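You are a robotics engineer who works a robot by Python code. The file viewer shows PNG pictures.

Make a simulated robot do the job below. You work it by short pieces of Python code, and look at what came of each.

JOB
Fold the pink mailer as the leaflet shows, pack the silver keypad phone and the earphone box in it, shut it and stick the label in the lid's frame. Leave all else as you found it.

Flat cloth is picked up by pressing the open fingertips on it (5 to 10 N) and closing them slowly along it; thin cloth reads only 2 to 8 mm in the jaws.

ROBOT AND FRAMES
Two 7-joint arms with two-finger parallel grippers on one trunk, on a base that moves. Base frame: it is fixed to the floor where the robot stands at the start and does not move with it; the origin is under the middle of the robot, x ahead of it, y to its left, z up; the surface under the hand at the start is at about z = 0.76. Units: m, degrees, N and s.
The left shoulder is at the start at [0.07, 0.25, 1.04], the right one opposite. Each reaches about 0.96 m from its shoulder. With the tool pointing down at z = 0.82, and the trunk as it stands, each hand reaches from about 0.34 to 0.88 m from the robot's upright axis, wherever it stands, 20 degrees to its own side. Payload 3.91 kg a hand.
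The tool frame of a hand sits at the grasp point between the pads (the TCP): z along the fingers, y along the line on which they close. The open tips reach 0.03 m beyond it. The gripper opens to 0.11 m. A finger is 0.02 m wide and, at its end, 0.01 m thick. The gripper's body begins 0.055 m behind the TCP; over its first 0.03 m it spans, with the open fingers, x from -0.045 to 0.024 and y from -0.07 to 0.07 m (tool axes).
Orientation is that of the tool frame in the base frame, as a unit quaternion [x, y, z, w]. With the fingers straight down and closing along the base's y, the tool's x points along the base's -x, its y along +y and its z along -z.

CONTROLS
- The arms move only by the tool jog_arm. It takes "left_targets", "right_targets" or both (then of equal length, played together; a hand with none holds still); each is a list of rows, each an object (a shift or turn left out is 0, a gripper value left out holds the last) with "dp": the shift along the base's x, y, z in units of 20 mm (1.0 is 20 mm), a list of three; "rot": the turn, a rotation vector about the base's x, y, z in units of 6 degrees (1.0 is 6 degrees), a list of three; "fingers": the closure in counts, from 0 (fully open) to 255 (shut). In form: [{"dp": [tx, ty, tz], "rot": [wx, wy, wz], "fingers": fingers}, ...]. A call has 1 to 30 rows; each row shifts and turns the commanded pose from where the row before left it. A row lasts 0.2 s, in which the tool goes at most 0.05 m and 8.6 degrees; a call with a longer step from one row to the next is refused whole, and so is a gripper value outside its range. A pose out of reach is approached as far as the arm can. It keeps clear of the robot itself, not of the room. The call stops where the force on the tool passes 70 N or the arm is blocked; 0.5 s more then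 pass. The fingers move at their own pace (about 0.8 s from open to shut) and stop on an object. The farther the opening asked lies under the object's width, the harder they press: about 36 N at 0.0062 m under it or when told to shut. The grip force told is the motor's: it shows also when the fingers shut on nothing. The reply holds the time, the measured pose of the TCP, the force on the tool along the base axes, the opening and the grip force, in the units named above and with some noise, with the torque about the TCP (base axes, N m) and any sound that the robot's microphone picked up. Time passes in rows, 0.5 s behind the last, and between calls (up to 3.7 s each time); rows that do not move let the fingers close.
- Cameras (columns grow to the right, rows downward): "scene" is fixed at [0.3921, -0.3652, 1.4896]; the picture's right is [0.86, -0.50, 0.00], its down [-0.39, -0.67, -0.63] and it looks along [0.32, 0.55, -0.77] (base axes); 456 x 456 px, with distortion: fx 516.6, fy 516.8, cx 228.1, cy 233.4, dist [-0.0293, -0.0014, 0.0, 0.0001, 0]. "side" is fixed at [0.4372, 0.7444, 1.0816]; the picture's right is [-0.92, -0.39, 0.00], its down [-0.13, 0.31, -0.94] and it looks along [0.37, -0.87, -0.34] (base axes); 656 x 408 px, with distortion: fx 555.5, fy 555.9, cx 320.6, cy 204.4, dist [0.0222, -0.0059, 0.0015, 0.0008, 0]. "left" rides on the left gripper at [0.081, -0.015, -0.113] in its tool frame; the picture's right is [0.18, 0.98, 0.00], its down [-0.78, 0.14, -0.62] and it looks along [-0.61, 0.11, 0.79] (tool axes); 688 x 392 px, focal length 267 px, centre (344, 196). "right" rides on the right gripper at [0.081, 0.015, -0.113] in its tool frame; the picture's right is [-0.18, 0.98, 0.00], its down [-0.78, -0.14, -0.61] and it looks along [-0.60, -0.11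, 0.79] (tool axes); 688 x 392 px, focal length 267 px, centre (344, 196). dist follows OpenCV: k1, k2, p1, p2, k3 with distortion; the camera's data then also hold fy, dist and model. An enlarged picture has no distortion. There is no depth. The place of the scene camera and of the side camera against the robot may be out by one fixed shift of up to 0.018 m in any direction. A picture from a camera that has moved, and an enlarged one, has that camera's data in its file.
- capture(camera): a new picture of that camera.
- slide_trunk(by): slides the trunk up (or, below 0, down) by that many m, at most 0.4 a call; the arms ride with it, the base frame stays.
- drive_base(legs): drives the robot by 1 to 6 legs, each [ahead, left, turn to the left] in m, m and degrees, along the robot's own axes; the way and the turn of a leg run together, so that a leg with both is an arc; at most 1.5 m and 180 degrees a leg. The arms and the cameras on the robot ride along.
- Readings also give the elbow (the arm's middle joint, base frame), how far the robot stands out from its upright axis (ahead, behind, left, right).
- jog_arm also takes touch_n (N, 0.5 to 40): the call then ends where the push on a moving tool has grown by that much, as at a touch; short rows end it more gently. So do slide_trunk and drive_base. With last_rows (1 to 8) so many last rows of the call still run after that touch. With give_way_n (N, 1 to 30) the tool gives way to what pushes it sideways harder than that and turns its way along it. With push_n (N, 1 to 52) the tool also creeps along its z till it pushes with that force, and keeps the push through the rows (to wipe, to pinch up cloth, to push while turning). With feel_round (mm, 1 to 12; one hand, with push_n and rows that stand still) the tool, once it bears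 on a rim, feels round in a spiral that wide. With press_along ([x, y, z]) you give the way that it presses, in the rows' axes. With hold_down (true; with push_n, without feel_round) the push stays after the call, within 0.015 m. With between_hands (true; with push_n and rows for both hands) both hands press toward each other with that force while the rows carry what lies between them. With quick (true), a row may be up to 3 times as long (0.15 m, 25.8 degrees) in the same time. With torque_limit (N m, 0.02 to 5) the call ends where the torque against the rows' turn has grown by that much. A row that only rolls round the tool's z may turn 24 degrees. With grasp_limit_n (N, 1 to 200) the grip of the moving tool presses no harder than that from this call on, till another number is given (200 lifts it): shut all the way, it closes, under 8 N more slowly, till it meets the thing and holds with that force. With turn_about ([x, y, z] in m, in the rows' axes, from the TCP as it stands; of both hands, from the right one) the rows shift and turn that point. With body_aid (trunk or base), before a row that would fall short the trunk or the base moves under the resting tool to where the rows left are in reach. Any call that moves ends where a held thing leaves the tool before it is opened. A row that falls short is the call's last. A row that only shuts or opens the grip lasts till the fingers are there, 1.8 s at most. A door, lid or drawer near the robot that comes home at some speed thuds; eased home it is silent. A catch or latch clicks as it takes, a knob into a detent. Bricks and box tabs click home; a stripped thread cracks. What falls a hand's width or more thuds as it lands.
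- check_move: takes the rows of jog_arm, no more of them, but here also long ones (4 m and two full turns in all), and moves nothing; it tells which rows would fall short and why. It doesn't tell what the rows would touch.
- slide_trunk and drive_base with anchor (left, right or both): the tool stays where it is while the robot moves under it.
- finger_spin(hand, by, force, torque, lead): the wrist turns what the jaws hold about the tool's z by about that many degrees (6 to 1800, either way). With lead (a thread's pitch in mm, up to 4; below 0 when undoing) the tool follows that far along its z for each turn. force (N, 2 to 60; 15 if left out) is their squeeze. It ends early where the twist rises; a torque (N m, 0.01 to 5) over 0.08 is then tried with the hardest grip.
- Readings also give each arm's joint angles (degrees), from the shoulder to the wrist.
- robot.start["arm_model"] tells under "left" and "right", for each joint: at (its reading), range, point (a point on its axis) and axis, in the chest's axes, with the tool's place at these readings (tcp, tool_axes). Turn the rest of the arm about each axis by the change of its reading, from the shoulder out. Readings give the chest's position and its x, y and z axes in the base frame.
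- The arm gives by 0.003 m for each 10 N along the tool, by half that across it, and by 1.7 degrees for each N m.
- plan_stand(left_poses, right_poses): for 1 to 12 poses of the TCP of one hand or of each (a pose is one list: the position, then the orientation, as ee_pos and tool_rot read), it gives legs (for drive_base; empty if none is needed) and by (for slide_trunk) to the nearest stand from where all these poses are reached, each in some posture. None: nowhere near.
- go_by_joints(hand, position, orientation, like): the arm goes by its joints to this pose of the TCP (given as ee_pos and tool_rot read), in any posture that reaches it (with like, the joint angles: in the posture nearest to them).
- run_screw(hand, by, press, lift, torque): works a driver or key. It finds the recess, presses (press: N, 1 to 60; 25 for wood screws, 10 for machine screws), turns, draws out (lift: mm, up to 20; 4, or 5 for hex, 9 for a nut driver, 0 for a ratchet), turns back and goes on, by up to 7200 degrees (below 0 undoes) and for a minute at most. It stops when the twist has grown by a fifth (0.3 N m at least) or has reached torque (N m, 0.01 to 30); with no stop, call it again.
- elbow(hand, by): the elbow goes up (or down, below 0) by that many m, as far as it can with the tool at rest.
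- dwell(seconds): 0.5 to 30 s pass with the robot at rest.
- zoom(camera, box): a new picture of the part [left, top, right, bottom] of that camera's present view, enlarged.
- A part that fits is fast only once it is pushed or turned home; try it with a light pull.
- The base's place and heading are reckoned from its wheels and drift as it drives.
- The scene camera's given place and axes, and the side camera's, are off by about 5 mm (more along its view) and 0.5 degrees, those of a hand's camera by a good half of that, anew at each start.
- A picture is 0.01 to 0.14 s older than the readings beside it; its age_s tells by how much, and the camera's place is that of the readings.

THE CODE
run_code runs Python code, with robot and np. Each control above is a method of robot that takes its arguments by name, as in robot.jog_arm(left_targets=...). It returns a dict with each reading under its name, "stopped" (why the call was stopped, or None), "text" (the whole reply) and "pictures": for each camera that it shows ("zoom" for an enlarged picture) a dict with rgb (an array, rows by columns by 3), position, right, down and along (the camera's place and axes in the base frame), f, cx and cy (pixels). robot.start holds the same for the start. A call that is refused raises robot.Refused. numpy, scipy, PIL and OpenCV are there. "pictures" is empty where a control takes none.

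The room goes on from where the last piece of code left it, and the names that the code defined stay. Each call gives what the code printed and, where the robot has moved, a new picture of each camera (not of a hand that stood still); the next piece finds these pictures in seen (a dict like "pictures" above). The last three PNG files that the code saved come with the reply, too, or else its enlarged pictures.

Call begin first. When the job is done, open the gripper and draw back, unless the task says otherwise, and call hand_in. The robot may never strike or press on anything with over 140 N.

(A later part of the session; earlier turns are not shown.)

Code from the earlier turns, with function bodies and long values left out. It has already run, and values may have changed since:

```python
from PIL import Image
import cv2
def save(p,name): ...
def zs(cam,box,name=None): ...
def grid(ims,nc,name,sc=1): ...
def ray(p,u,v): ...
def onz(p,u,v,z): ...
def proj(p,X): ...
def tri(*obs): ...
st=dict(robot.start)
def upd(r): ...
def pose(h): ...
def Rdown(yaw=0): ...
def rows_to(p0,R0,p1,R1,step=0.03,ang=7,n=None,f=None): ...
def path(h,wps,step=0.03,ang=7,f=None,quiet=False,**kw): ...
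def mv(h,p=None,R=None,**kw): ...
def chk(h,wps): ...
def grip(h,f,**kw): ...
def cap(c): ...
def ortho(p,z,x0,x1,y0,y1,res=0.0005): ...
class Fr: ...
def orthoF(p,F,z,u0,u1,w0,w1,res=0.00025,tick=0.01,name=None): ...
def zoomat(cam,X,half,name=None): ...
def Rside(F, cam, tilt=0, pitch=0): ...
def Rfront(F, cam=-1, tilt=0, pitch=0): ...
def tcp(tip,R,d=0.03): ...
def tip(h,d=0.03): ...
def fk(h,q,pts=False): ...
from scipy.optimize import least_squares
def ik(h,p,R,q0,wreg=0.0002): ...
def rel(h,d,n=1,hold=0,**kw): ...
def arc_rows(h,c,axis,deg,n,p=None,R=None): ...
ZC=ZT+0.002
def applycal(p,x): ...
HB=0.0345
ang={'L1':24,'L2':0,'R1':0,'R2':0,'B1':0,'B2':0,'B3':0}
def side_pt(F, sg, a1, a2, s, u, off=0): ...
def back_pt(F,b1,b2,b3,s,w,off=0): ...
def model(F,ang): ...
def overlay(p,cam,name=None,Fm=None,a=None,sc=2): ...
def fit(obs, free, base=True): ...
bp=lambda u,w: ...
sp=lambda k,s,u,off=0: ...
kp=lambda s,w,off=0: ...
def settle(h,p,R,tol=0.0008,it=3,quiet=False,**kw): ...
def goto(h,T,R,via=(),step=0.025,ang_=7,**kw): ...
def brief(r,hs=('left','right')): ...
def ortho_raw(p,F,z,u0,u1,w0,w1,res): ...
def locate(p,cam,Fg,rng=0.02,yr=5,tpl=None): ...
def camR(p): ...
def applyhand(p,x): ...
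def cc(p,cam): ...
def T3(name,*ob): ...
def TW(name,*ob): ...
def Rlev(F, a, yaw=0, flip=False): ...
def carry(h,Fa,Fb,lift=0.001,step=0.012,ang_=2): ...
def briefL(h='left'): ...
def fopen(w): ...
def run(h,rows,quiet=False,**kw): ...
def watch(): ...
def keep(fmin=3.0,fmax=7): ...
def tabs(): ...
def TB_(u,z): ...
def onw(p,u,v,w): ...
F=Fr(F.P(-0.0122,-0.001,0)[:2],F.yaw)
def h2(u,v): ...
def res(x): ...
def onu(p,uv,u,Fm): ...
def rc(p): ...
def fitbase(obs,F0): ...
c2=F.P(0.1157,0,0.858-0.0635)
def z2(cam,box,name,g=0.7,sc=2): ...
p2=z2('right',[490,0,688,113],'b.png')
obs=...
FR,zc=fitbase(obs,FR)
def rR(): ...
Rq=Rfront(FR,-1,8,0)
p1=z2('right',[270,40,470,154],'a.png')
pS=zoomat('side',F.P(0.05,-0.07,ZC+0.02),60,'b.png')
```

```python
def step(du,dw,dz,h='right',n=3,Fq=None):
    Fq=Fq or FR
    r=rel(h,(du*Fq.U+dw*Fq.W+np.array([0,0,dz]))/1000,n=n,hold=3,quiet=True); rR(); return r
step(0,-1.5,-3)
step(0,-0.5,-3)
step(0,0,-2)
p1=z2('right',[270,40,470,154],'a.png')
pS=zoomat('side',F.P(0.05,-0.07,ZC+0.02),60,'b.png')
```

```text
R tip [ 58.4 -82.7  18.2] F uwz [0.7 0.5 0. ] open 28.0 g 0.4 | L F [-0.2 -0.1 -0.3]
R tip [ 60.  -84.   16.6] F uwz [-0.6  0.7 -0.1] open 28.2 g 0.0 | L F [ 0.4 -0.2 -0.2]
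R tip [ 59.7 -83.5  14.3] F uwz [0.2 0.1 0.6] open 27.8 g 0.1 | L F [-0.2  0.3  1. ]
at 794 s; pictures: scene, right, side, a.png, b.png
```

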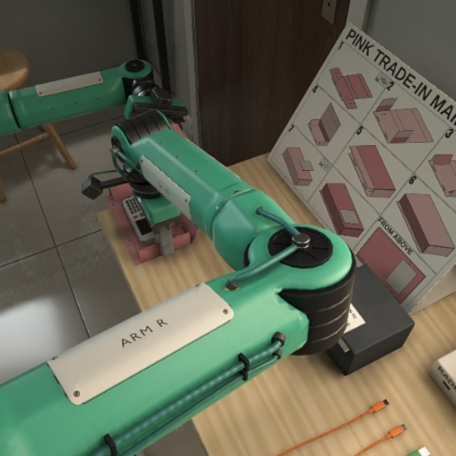

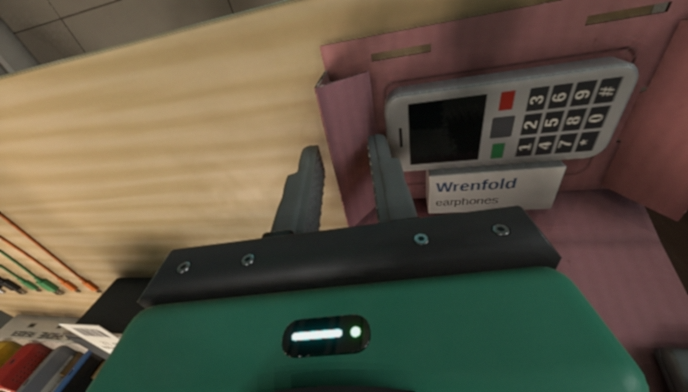

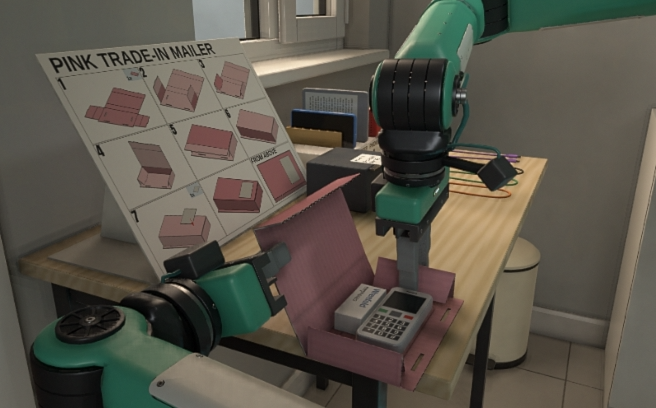

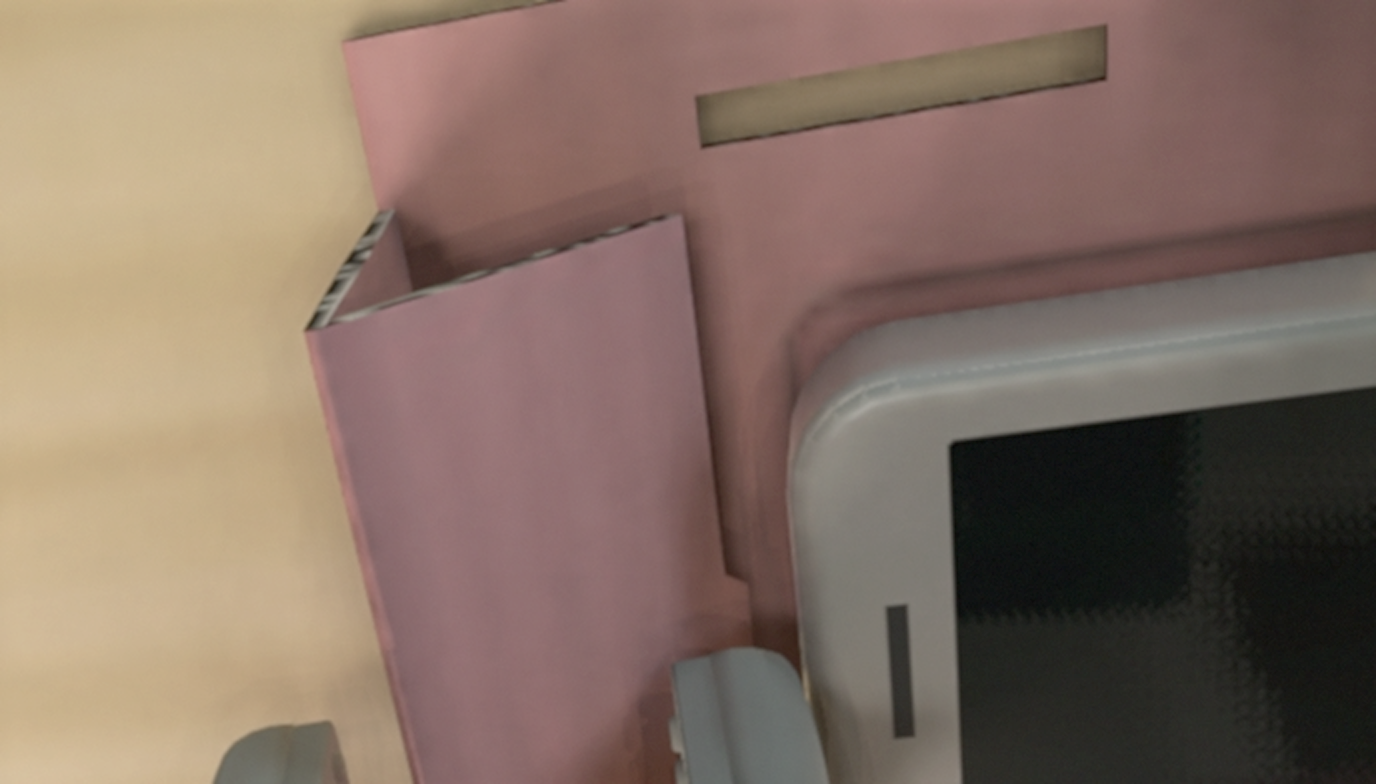

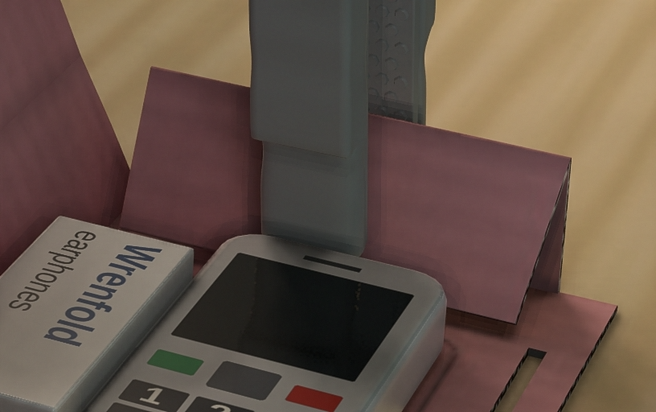

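```python
def sect(p,corner,s1,s2,s3,s4,ridge,tipc,sg=-1):
    obs=[(p,(0,sg*88),corner),(p,(8.2,sg*62.2),s1),(p,(8.2,sg*32.8),s2),(p,(11.4,sg*32.8),s3),(p,(11.4,sg*62.2),s4)]
    q=rc(p)
    def mk(x):
        Fm=Fr(FR.P(x[0],x[1],0)[:2],FR.yaw+x[2]); z=ZC+x[3]
        a1=np.radians(x[4]); a2=a1+np.radians(x[5])
        B=np.array([87.6+31.6*np.cos(a1),-1+31.6*np.sin(a1)]); d=np.array([np.cos(a2),np.sin(a2)])
        return Fm,z,B,d
    def res(x):
        Fm,z,B,d=mk(x); r=[]
        for _,(u,w),uv in obs: r+=list(proj(q,Fm.P(u/1e3,w/1e3,z))[0]-h2(*uv))
        r+=list(proj(q,Fm.P(.012,sg*B[0]/1e3,z+B[1]/1e3))[0]-h2(*ridge))
        C=B+34.5*d; r+=list(proj(q,Fm.P(.0148,sg*C[0]/1e3,z+C[1]/1e3))[0]-h2(*tipc))
        return np.array(r)
    s=least_squares(res,[0,0,0,0,90,140],x_scale=[.001,.001,1,.001,1,1]); Fm,z,B,d=mk(s.x)
    print('base',(s.x[:4]*[1e3,1e3,1,1e3]).round(1),'angles',s.x[4:].round(1),'ridge',B.round(1),'shoulder',(B+34.5*d).round(1),'tab',(B+37.2*d).round(1),'res',np.abs(s.fun).max().round(1))
sect(p1,(344,42),(695,97),(1108,25),(1107,79),(701,147),(322,322),(674,216))
```

```text
base [ 0.7 -0.9  0.2  1.9] angles [ 93.1 138.7] ridge [85.9 30.6] shoulder [64.6  3.5] tab [62.9  1.3] res 2.7
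at 794 s; pictures: none, as the robot has not moved
```

```python
r=run('right',[{'fingers':fopen(0.011)}],grasp_limit_n=5,quiet=True); rR()
r=run('right',[{},{},{}],quiet=True); rR()
p1=z2('right',[270,40,470,154],'a.png')
pS=zoomat('side',F.P(0.05,-0.07,ZC+0.02),60,'b.png')
```

```text
SOUND at 795.3 ['heard: click']
R tip [ 59.3 -82.6  13.6] F uwz [-0.5  0.4 -0.2] open 16.2 g 3.4 | L F [ 0.8  0.5 -1.3]
R tip [ 59.3 -82.8  13.7] F uwz [-0.2 -0.9  0.6] open 16.2 g 3.3 | L F [-0.1  0.3 -0.9]
at 796 s; pictures: scene, right, side, a.png, b.png
```

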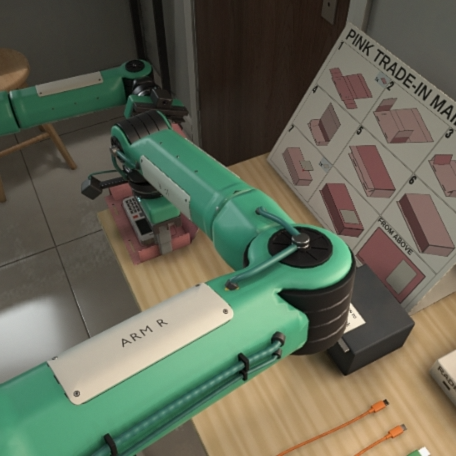

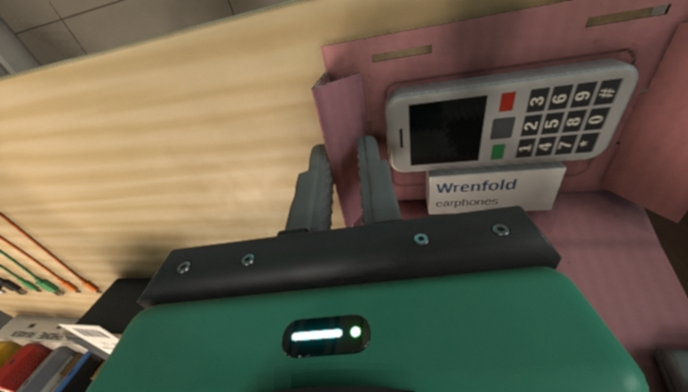

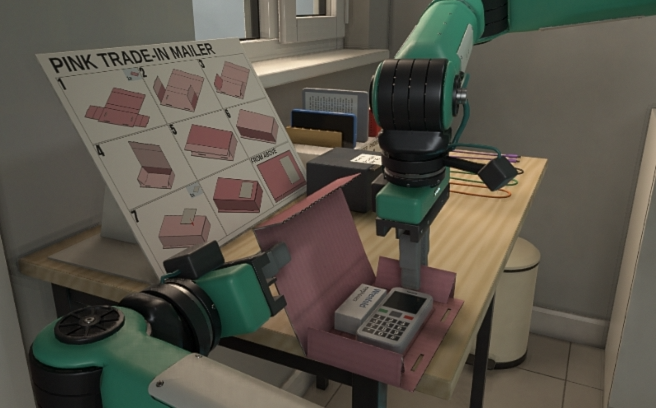

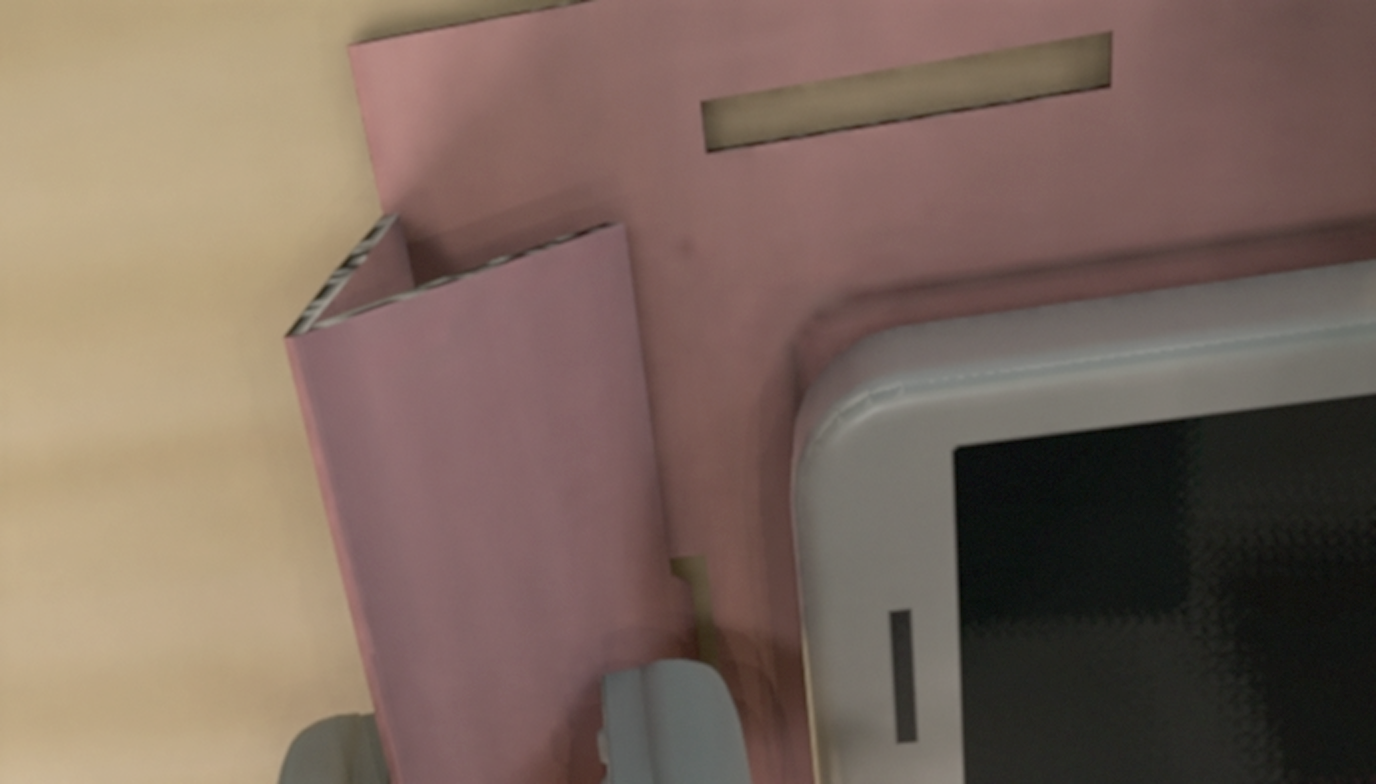

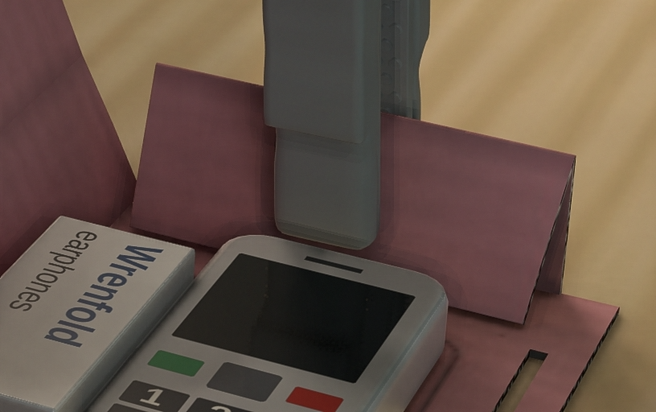

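```python
sect(p1,(349,45),(700,101),(1113,32),(1111,86),(707,153),(303,328),(617,225))
step(0,0.8,-0.5)
step(0,0.7,-0.7)
step(0,0.3,-0.7)
p1=z2('right',[270,40,470,154],'a.png')
```

```text
base [ 0.5 -0.5 -0.   1.9] angles [ 90.  148.4] ridge [87.6 30.6] shoulder [69.5  1.2] tab [68.1 -1.1] res 3.6
R tip [ 59.6 -82.2  13.5] F uwz [ 0.2 -1.6 -0.7] open 16.2 g 3.5 | L F [ 0.3  2.6 -0.1]
R tip [ 59.7 -82.2  13.2] F uwz [-1.6 -1.7  1.3] open 16.2 g 3.1 | L F [ 1.6  1.2 -0.5]
R tip [ 58.9 -81.3  13.2] F uwz [ 0.7 -0.5  3. ] open 16.1 g 3.4 | L F [ 0.6  2.5 -0.6]
at 800 s; pictures: scene, side, a.png
```

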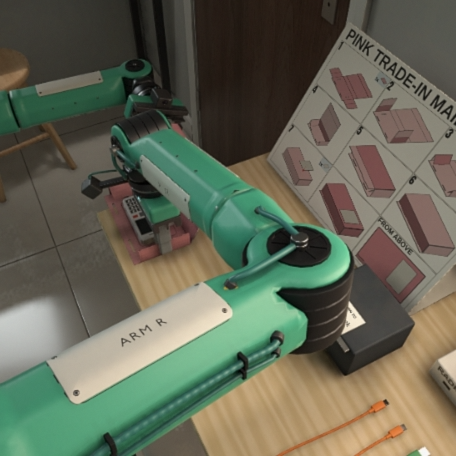

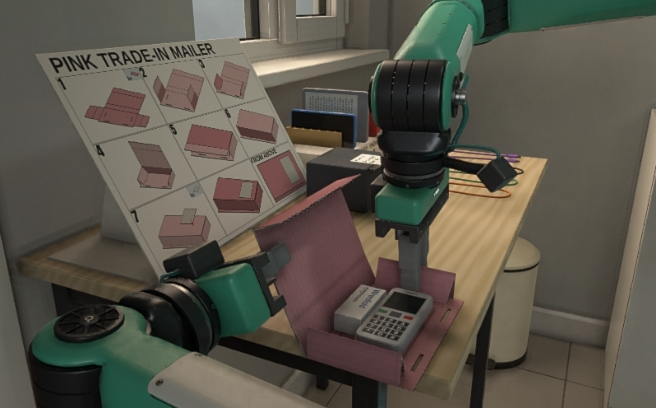

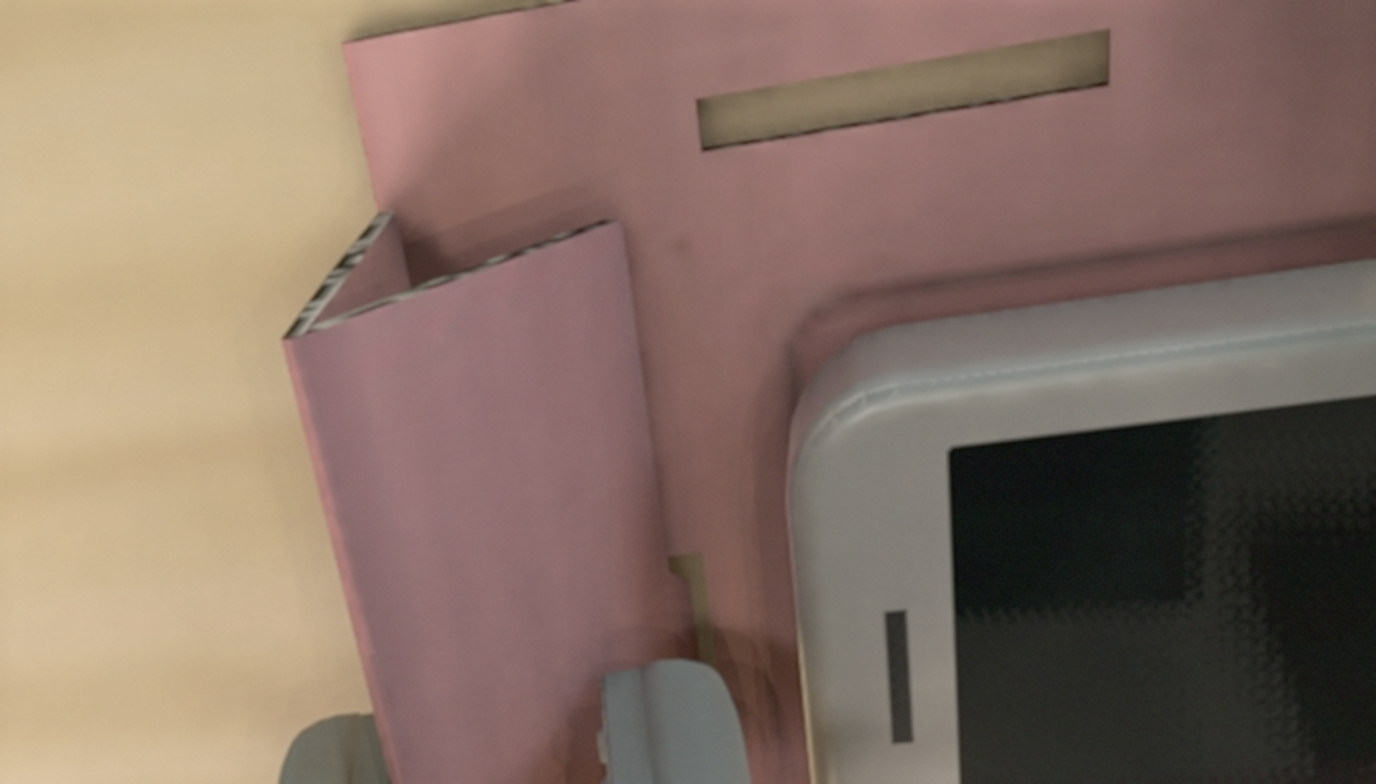

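```python
step(0,-1.0,0.8)
r=run('right',[{'fingers':fopen(w)} for w in (0.0195,0.023,0.0265)]+[{},{}],quiet=True); rR()
p1=z2('right',[270,40,470,154],'a.png')
r=robot.dwell(seconds=10)
p2=z2('right',[270,40,470,154],'b.png')
```

```text
R tip [ 58.  -82.4  15.4] F uwz [-0.1  0.4  2.5] open 15.0 g 4.1 | L F [ 0.  -0.3 -1.9]
R tip [ 59.  -83.3  13.4] F uwz [ 0.  -0.1 -0.3] open 25.9 g 0.1 | L F [ 0.3  0.3 -0.4]
at 813 s; pictures: scene, right, side, a.png, b.png
```

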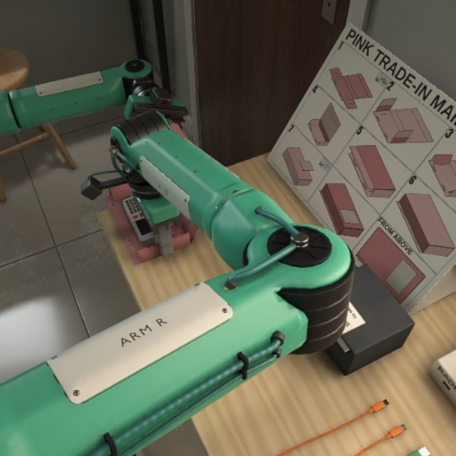

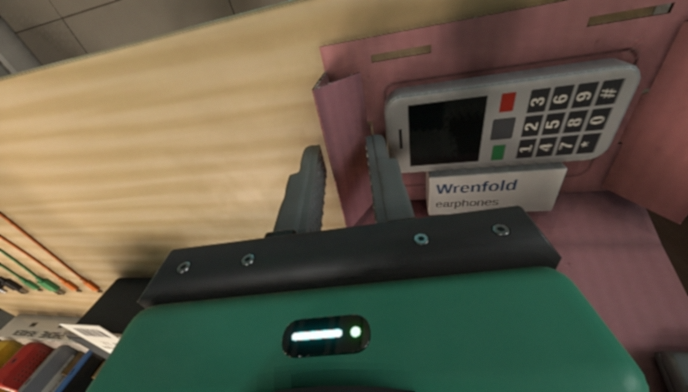

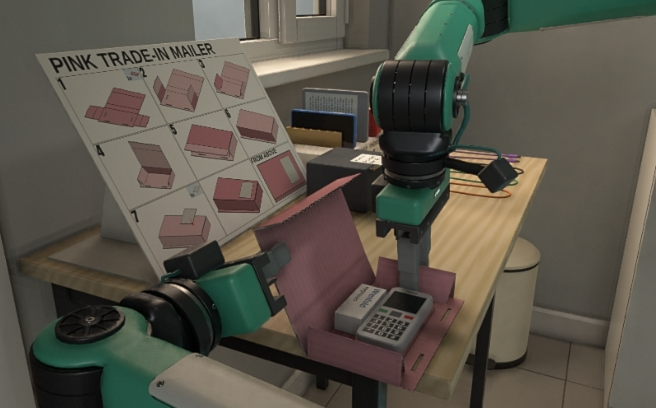

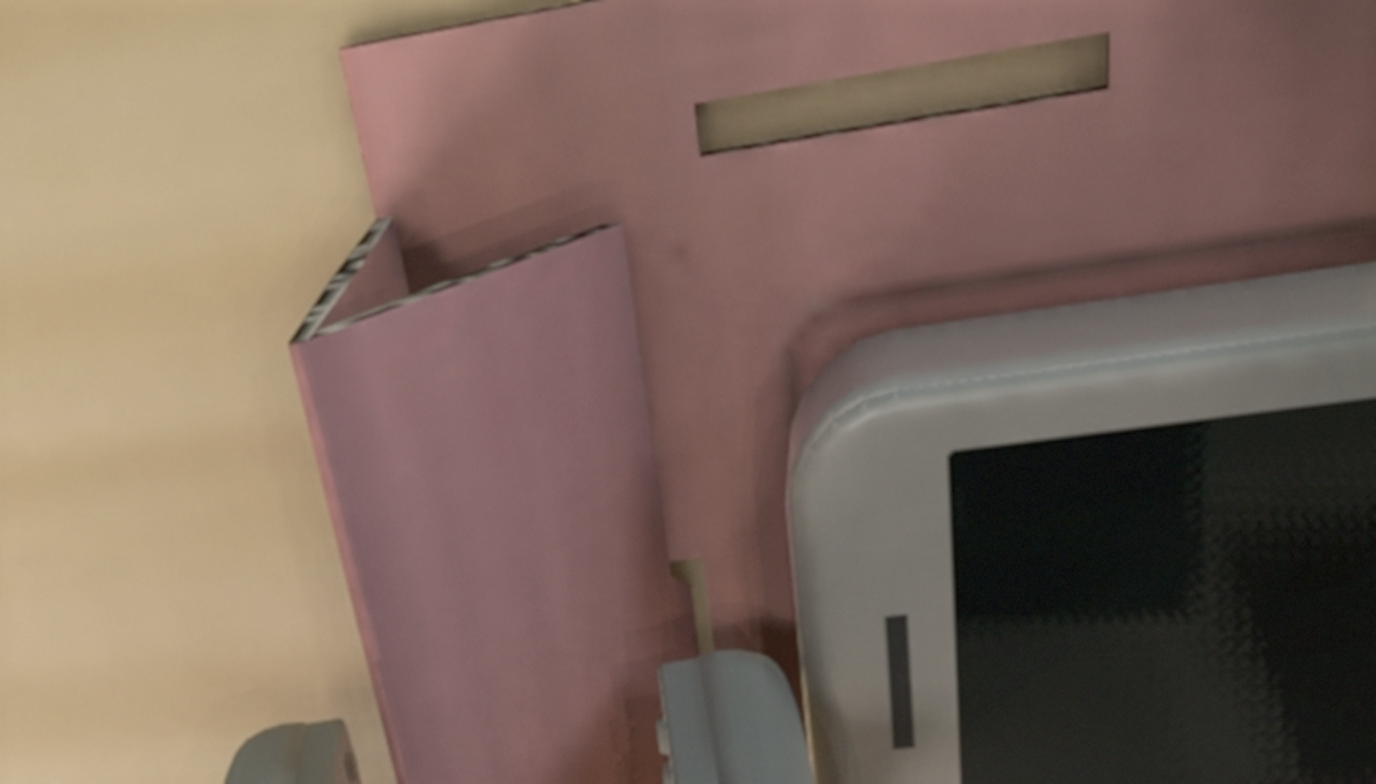

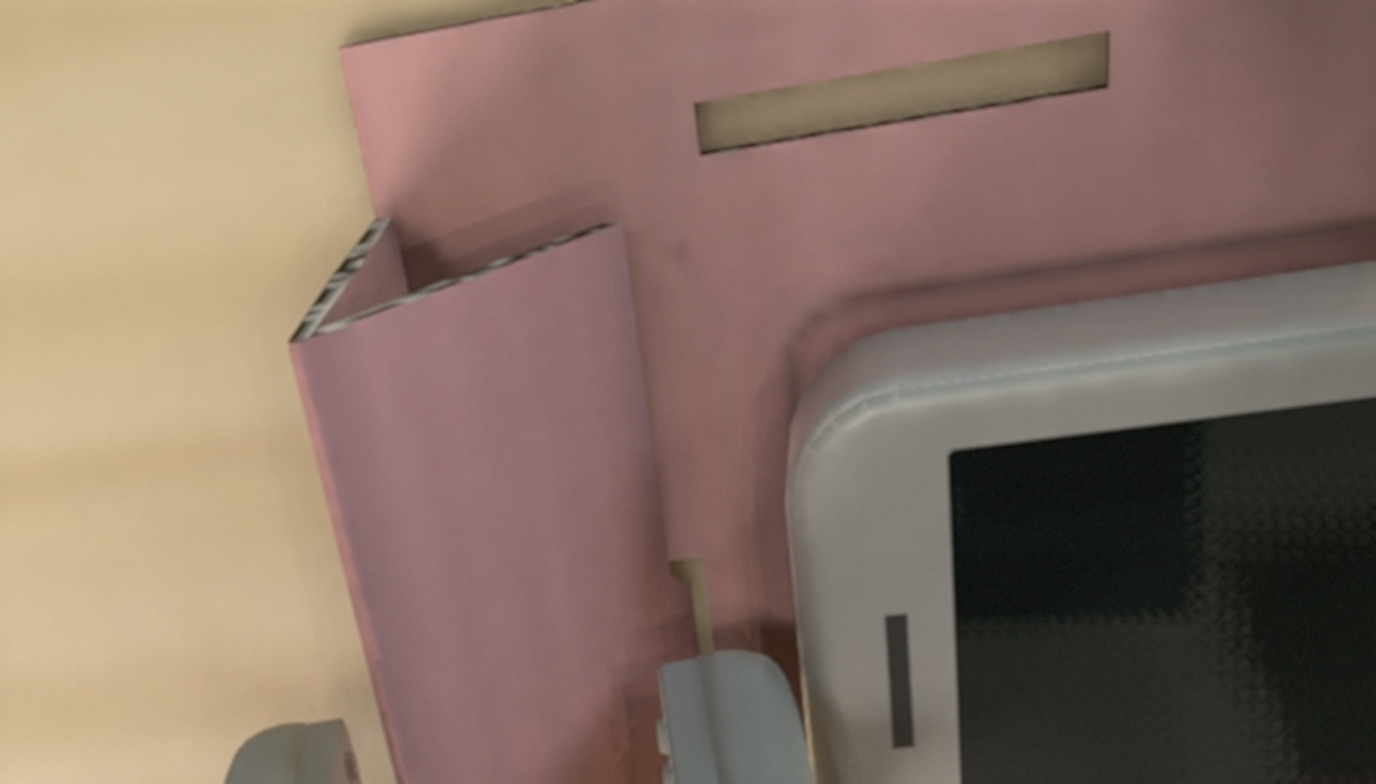

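```python
sect(p2,(341,47),(694,102),(1110,32),(1109,87),(700,154),(308,333),(615,225))
rel('right',0.03*(np.sin(np.radians(8))*FR.W+np.cos(np.radians(8))*FR.Z),n=6,quiet=True)
FR=Fr(FR.P(0.0005,-0.0005,0)[:2],FR.yaw)
Rp=Rfront(FR,-1,0,-25)
goto('right',FR.P(0.011,-0.008,ZC+0.045),Rp,via=[(FR.P(0.02,-0.07,ZC+0.06),Rq)],quiet=True)
grip('right',255,grasp_limit_n=10,quiet=True)
goto('right',FR.P(0.0125,-0.008,ZC+0.008),Rp,step=0.01,quiet=True); rR()
def look(): return np.asarray(zs('right',[190,115,570,245])['rgb'])
ims=[look()]
p1=z2('right',[280,100,440,191],'b.png')
Image.fromarray(np.vstack(ims)).save('a.png')
```

```text
base [-0.1 -1.4  0.1  2.1] angles [ 91.9 148. ] ridge [86.5 30.6] shoulder [69.2  0.7] tab [67.9 -1.6] res 3.4
R tip [13.  -8.1  8.6] F uwz [-0.9 -0.2  0.4] open 0.1 g 7.6 | L F [-1.  -0.3 -1.4]
at 821 s; pictures: scene, right, side, b.png, a.png
```

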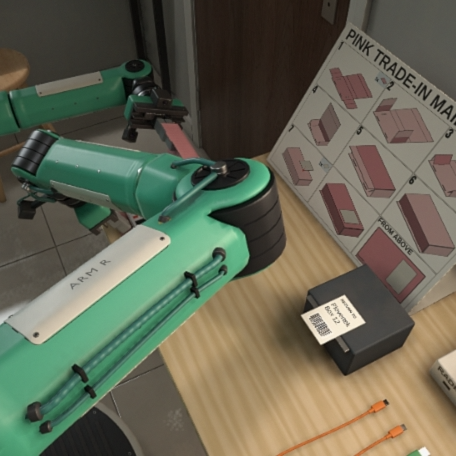

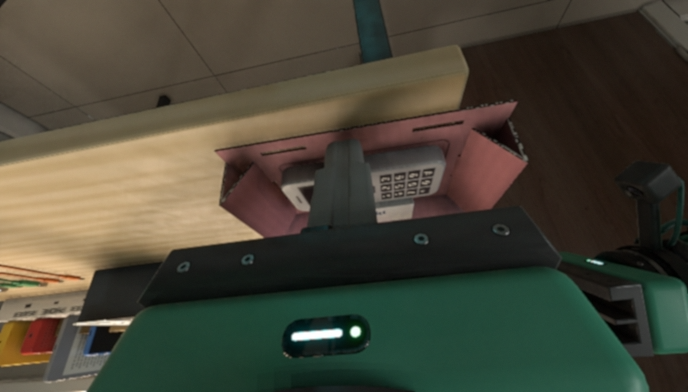

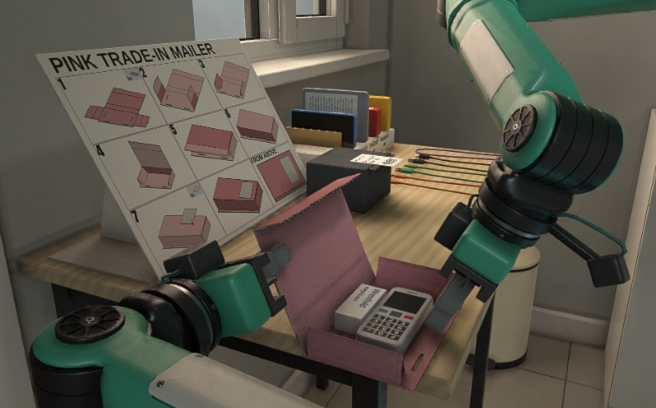

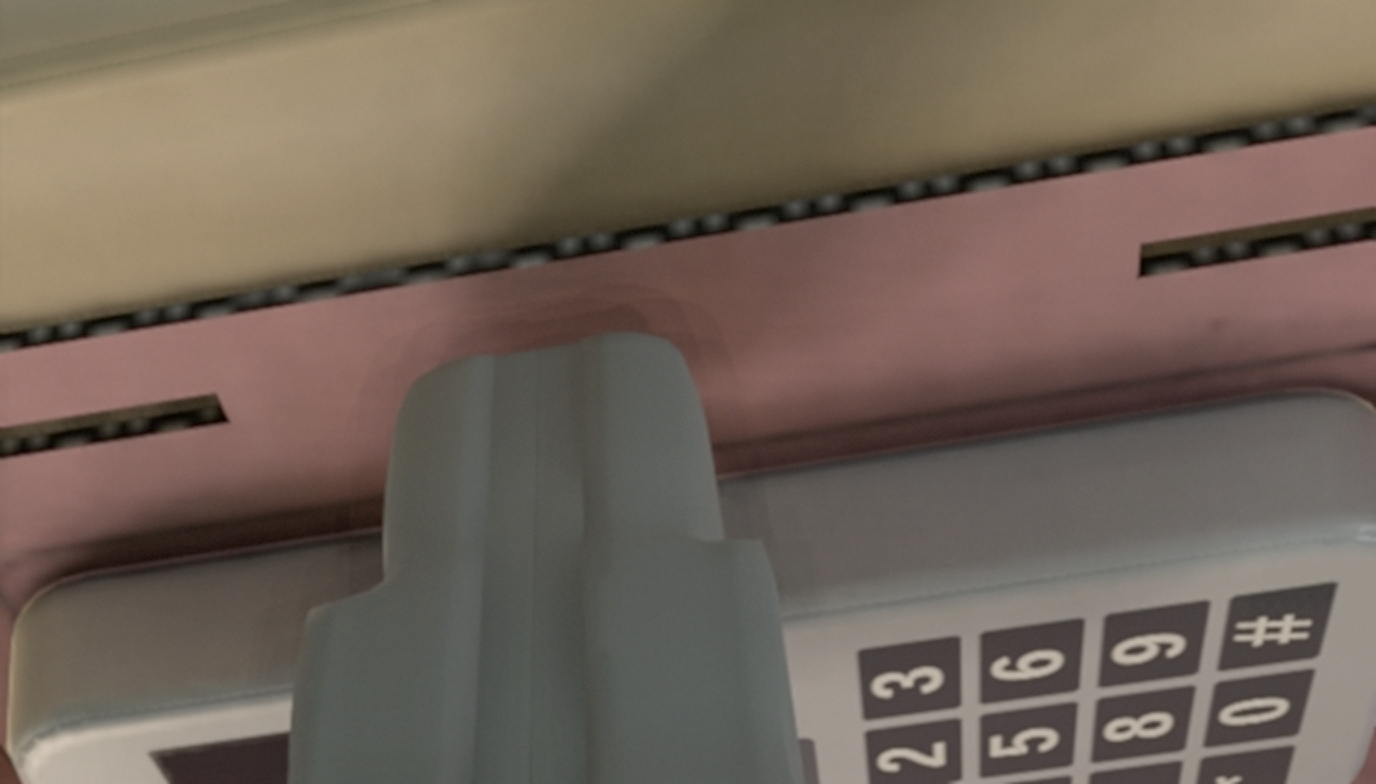

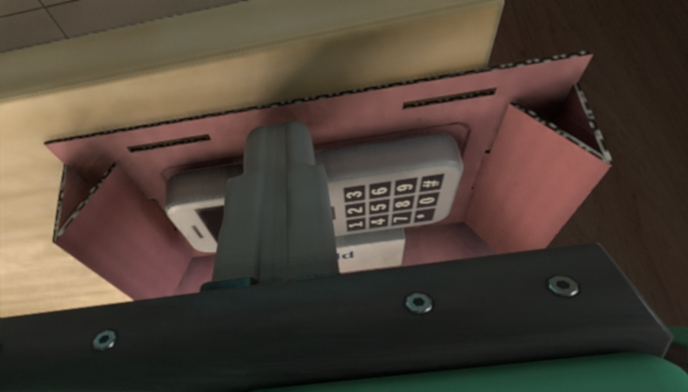

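```python
ims=[]
def look2():
    a=np.asarray(zs('right',[205,135,305,235])['rgb']); a=cv2.resize(a,(260,260))
    cv2.putText(a,'%.1f N'%st['right_contact_force'][2],(5,20),0,0.6,(255,255,0),2); return a
step(0,0,-3)
ims.append(look2())
for i in range(11):
    step(0,0,-0.8,n=2); ims.append(look2())
    if st['right_contact_force'][2]>14: break
while len(ims)%4: ims.append(np.zeros_like(ims[0]))
Image.fromarray(np.vstack([np.hstack(ims[i:i+4]) for i in range(0,len(ims),4)])).save('a.png')
```

```text
R tip [13.9 -8.7  5.3] F uwz [ 0.6  0.9 -0.1] open 0.1 g 7.7 | L F [ 0.3  0.2 -0.7]
R tip [13.2 -8.5  6. ] F uwz [0.5 0.2 0.1] open 0.1 g 8.1 | L F [ 0.   0.  -1.2]
R tip [13.1 -8.4  6. ] F uwz [-0.2 -0.6  0.5] open 0.1 g 7.2 | L F [-0.2 -1.1 -1.3]
R tip [13.  -8.3  5.8] F uwz [-0.3 -1.   2.9] open 0.1 g 7.6 | L F [ 0.5  0.  -1.9]
R tip [13.  -8.3  5.7] F uwz [1.7 1.8 6.1] open 0.1 g 7.7 | L F [ 0.9  0.5 -0.8]
R tip [13.  -8.3  5.7] F uwz [ 0.6 -0.2  5.7] open 0.1 g 7.6 | L F [ 0.8 -0.6 -0.7]
R tip [13.  -8.2  5.7] F uwz [ 0.1 -1.   7.2] open 0.1 g 7.1 | L F [ 1.1  0.4 -1.7]
R tip [12.9 -8.3  5.6] F uwz [-0.  -0.8 10.7] open 0.1 g 7.5 | L F [ 0.5  0.6 -1. ]
R tip [13.  -6.7  4.2] F uwz [ 2.6 -0.7 14.1] open 0.1 g 7.7 | L F [-0.1  1.  -1.9]
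at 831 s; pictures: scene, right, side, a.png
```

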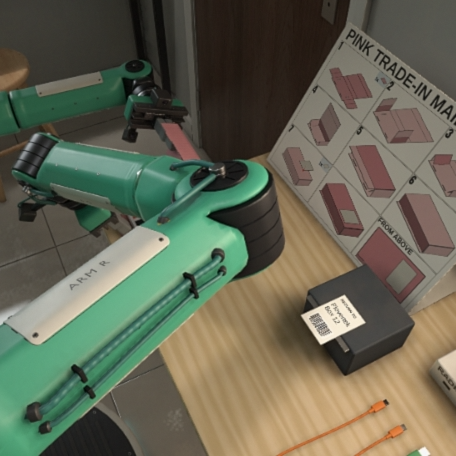

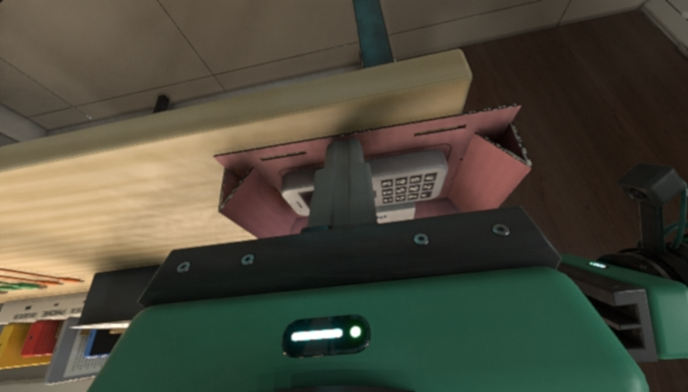

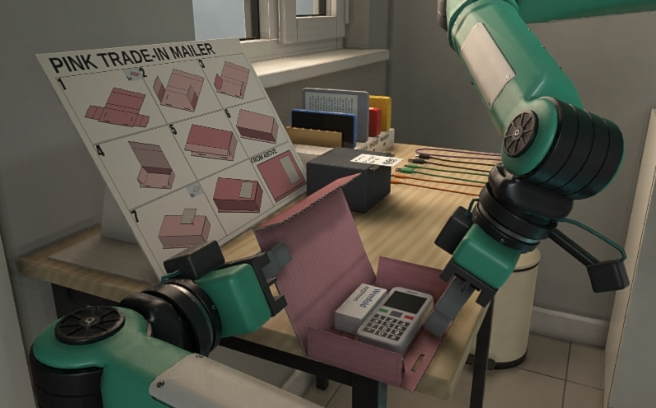

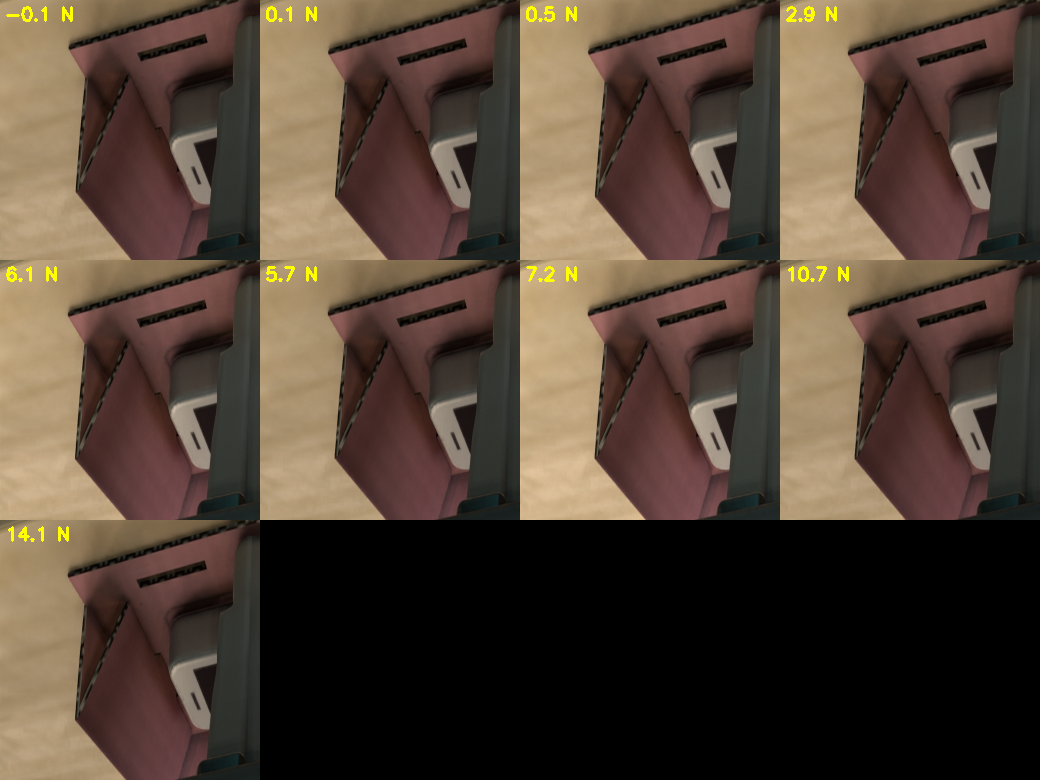

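```python
ims=[]
for i in range(8):
    step(0,0,-0.7,h='left',n=2); ims.append(look2())
    if st['left_contact_force'][2]>4: break
def mont(ims,name='a.png'):
    ims=list(ims)
    while len(ims)%4: ims.append(np.zeros_like(ims[0]))
    Image.fromarray(np.vstack([np.hstack(ims[i:i+4]) for i in range(0,len(ims),4)])).save(name)
mont(ims); print(F.inv(tip('left')))
```

```text
R tip [12.9 -6.7  4.2] F uwz [ 1.1  0.9 13.2] open 0.1 g 7.1 | L F [-0.2  1.2 -1.4]
R tip [12.8 -6.7  4.2] F uwz [ 3.  -0.8 13. ] open 0.1 g 7.7 | L F [ 0.6  2.1 -1. ]
R tip [12.8 -6.8  4.2] F uwz [ 2.6 -0.7 13. ] open 0.1 g 7.5 | L F [0.3 1.7 0.1]
R tip [12.7 -6.7  4.2] F uwz [ 0.6 -2.1 12.2] open 0.1 g 7.3 | L F [1.6 1.6 0. ]
R tip [12.7 -6.7  4.1] F uwz [-0.2 -2.8 12.4] open 0.1 g 7.7 | L F [0.3 4.4 0.9]
R tip [12.7 -6.9  4.1] F uwz [ 0.1 -0.8 13.3] open 0.1 g 7.9 | L F [1.2 1.5 2.3]
R tip [12.7 -6.7  4.2] F uwz [ 0.3 -1.3 13.4] open 0.1 g 7.9 | L F [1.5 1.9 6.3]
[0.1438 0.0652 0.849 ]
at 840 s; pictures: scene, side, a.png
```

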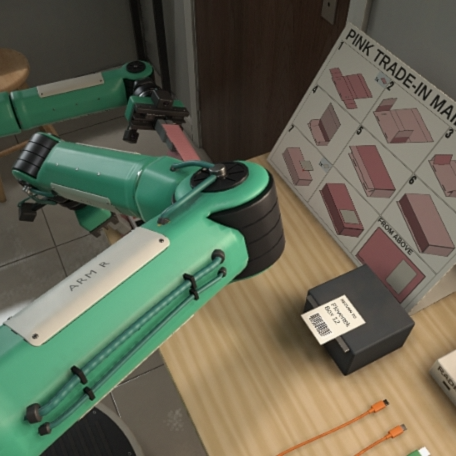

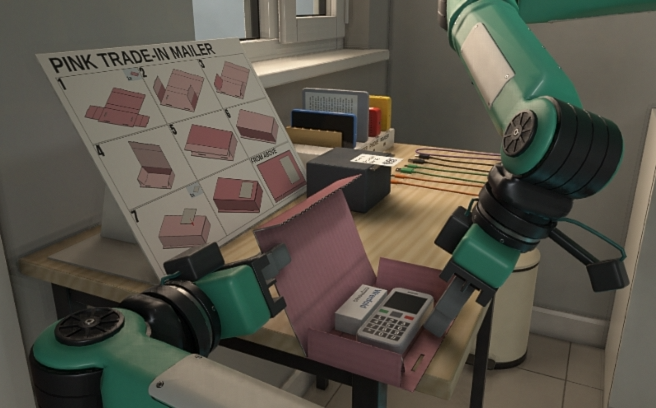

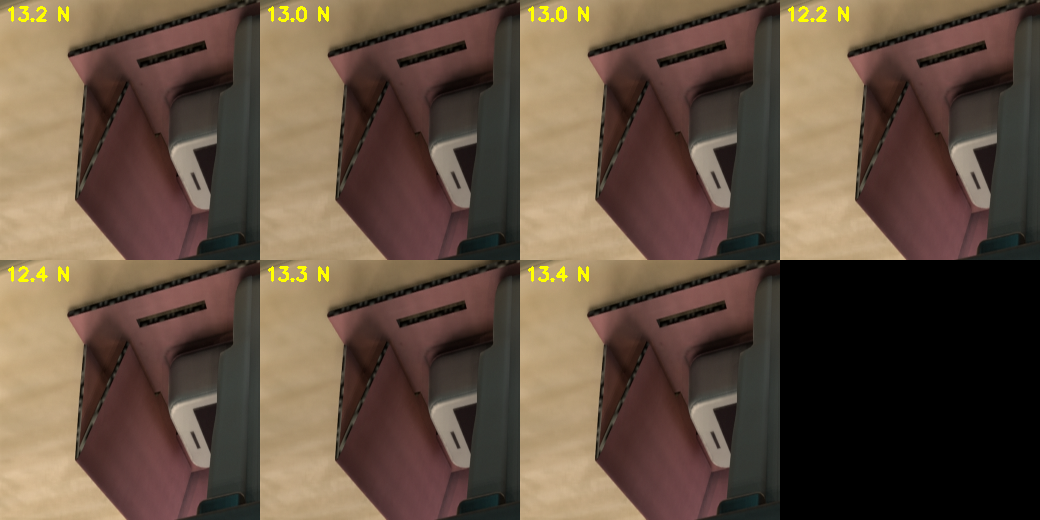

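```python
SG=0.0635
def lidpos(b1,ab): 
    b1,ab=np.radians([b1,ab]); return (HB*np.cos(b1)+SG*np.cos(ab))*F.U+(HB*np.sin(b1)+SG*np.sin(ab))*F.Z
LS={'b1':62.,'ab':66.}
def rL():
    t=F.inv(tip('left')); f=np.array(st['left_contact_force']); fr=np.array(st['right_contact_force']); T=np.array(st['left_torque'])
    x=-pose('left')[1].as_matrix()[:,0]
    print(LS,'tip',((t-[0,0,ZC])*1000).round(1),'abs %.1f'%np.degrees(np.arctan2(x[2],x@F.U)),'F uwz',np.round([f@F.U,f@F.W,f[2]],1),'Tw %.2f'%(T@F.W),'| R F',np.round([fr@F.U,fr@F.W,fr[2]],1))
def lidstep(b1,ab,n=3,fz=(0.5,3)):
    f=np.array(st['left_contact_force'])
    corr=np.zeros(3)
    if f[2]>fz[1]: corr[2]+=min((f[2]-fz[1])*0.0003+0.0003,0.0015)
    if f[2]<fz[0]: corr[2]-=0.0006
    fw=f@F.W
    if abs(fw)>1.8: corr+=np.sign(fw)*0.0004*F.W
    rows=[]; p0=lidpos(LS['b1'],LS['ab'])
    for i in range(1,n+1):
        p1=lidpos(LS['b1']+(b1-LS['b1'])*i/n,LS['ab']+(ab-LS['ab'])*i/n)
        rows.append({'dp':((p1-p0+corr/n)/0.02).tolist(),'rot':(-F.W*(ab-LS['ab'])/n/6).tolist()}); p0=p1
    r=run('left',rows+[{},{},{}],quiet=True); LS.update(b1=float(b1),ab=float(ab)); rL(); return r
ims=[]
for b1,ab in((62,66),(67,72),(72,79),(77,86),(82,92),(86,97)):
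    lidstep(b1,ab); ims.append(look2())
mont(ims)
pS=zoomat('side',F.P(0.07,0.03,ZC+0.04),130,'b.png')
```

```text
{'b1': 62.0, 'ab': 66.0} tip [142.8  66.9  90. ] abs 66.2 F uwz [ 2.6 -0.9  1. ] Tw -0.14 | R F [ 0.8 -2.9 13.3]
{'b1': 67.0, 'ab': 72.0} tip [136.2  66.6  92.9] abs 72.3 F uwz [3.2 1.  0.3] Tw -0.20 | R F [-1.  -1.3 13.2]
{'b1': 72.0, 'ab': 79.0} tip [123.7  67.4  94.8] abs 79.5 F uwz [3.3 1.7 0.2] Tw -0.13 | R F [-1.4 -1.4 12.8]
{'b1': 77.0, 'ab': 86.0} tip [113.5  65.9  95.7] abs 86.2 F uwz [4.7 1.9 2.8] Tw -0.20 | R F [-0.3 -1.4 13. ]
{'b1': 82.0, 'ab': 92.0} tip [104.8  67.   97.1] abs 92.3 F uwz [3.4 0.7 2.5] Tw -0.24 | R F [-1.2 -1.9 13.4]
{'b1': 86.0, 'ab': 97.0} tip [96.  66.9 97.4] abs 97.3 F uwz [4.1 1.3 4.1] Tw -0.19 | R F [-2.5 -1.7 13.1]
at 847 s; pictures: scene, left, side, a.png, b.png
```

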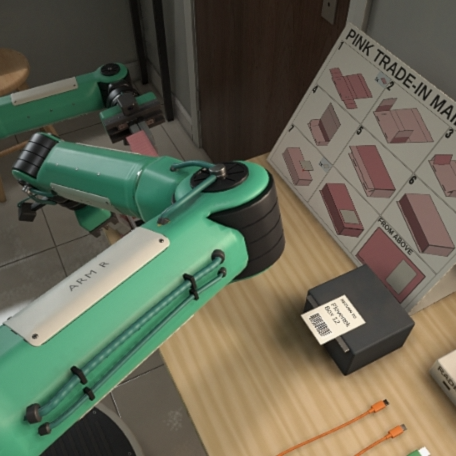

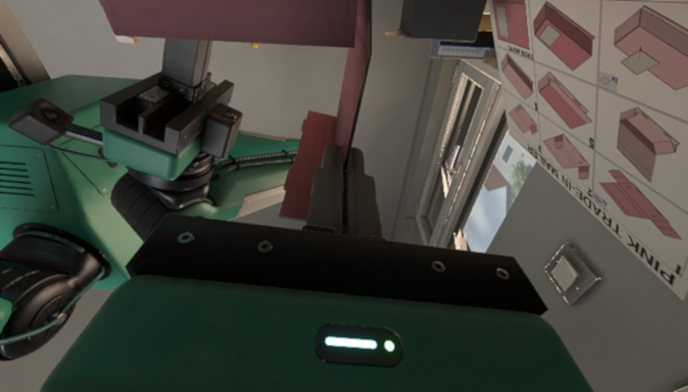

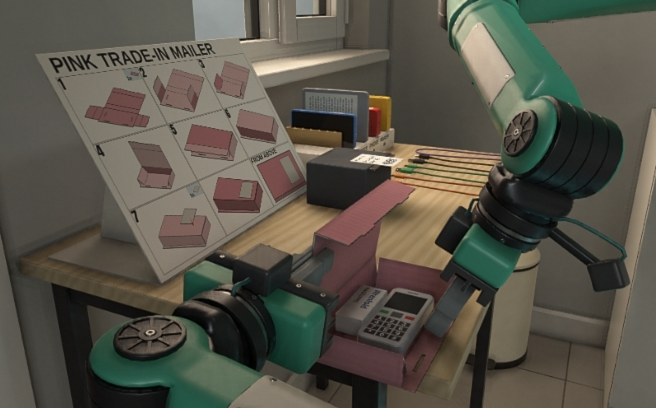

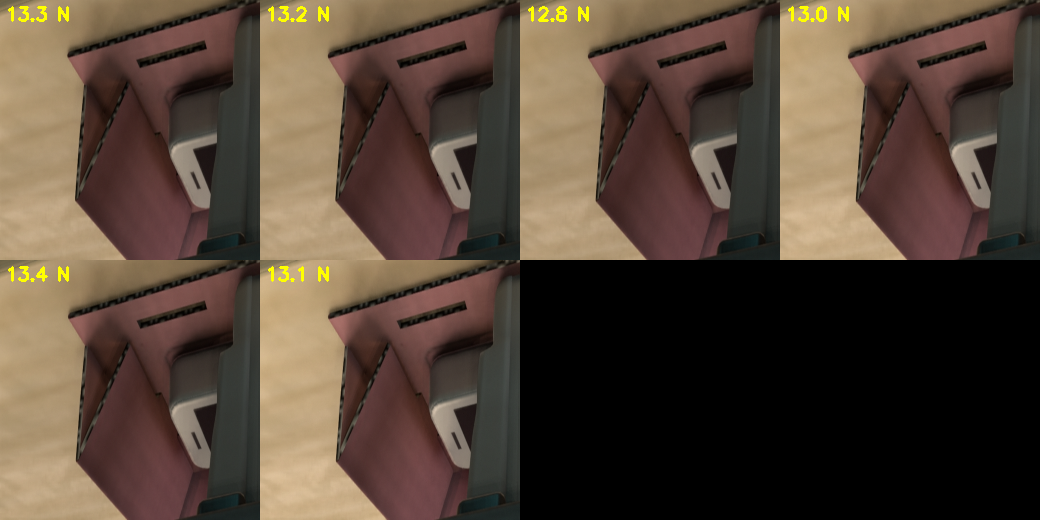

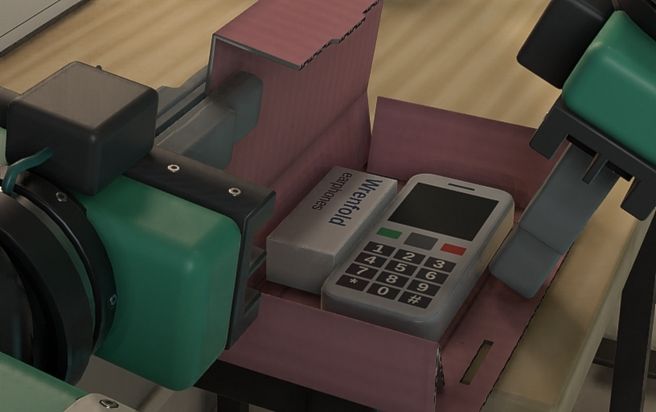

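```python
lidstep(90,100)
lidstep(93,102)
p1=z2('left',[290,0,450,91],'a.png',g=0.55)
pS=zoomat('side',F.P(0.10,-0.07,ZC+0.02),50,'b.png')
```

```text
{'b1': 90.0, 'ab': 100.0} tip [90.2 67.1 97.8] abs 100.4 F uwz [4.2 1.8 2.2] Tw -0.14 | R F [-1.6 -1.7 12.6]
{'b1': 93.0, 'ab': 102.0} tip [86.9 67.5 97.2] abs 102.3 F uwz [4.1 1.  3.4] Tw -0.25 | R F [-1.  -1.1 12.5]
at 850 s; pictures: scene, left, side, a.png, b.png
```

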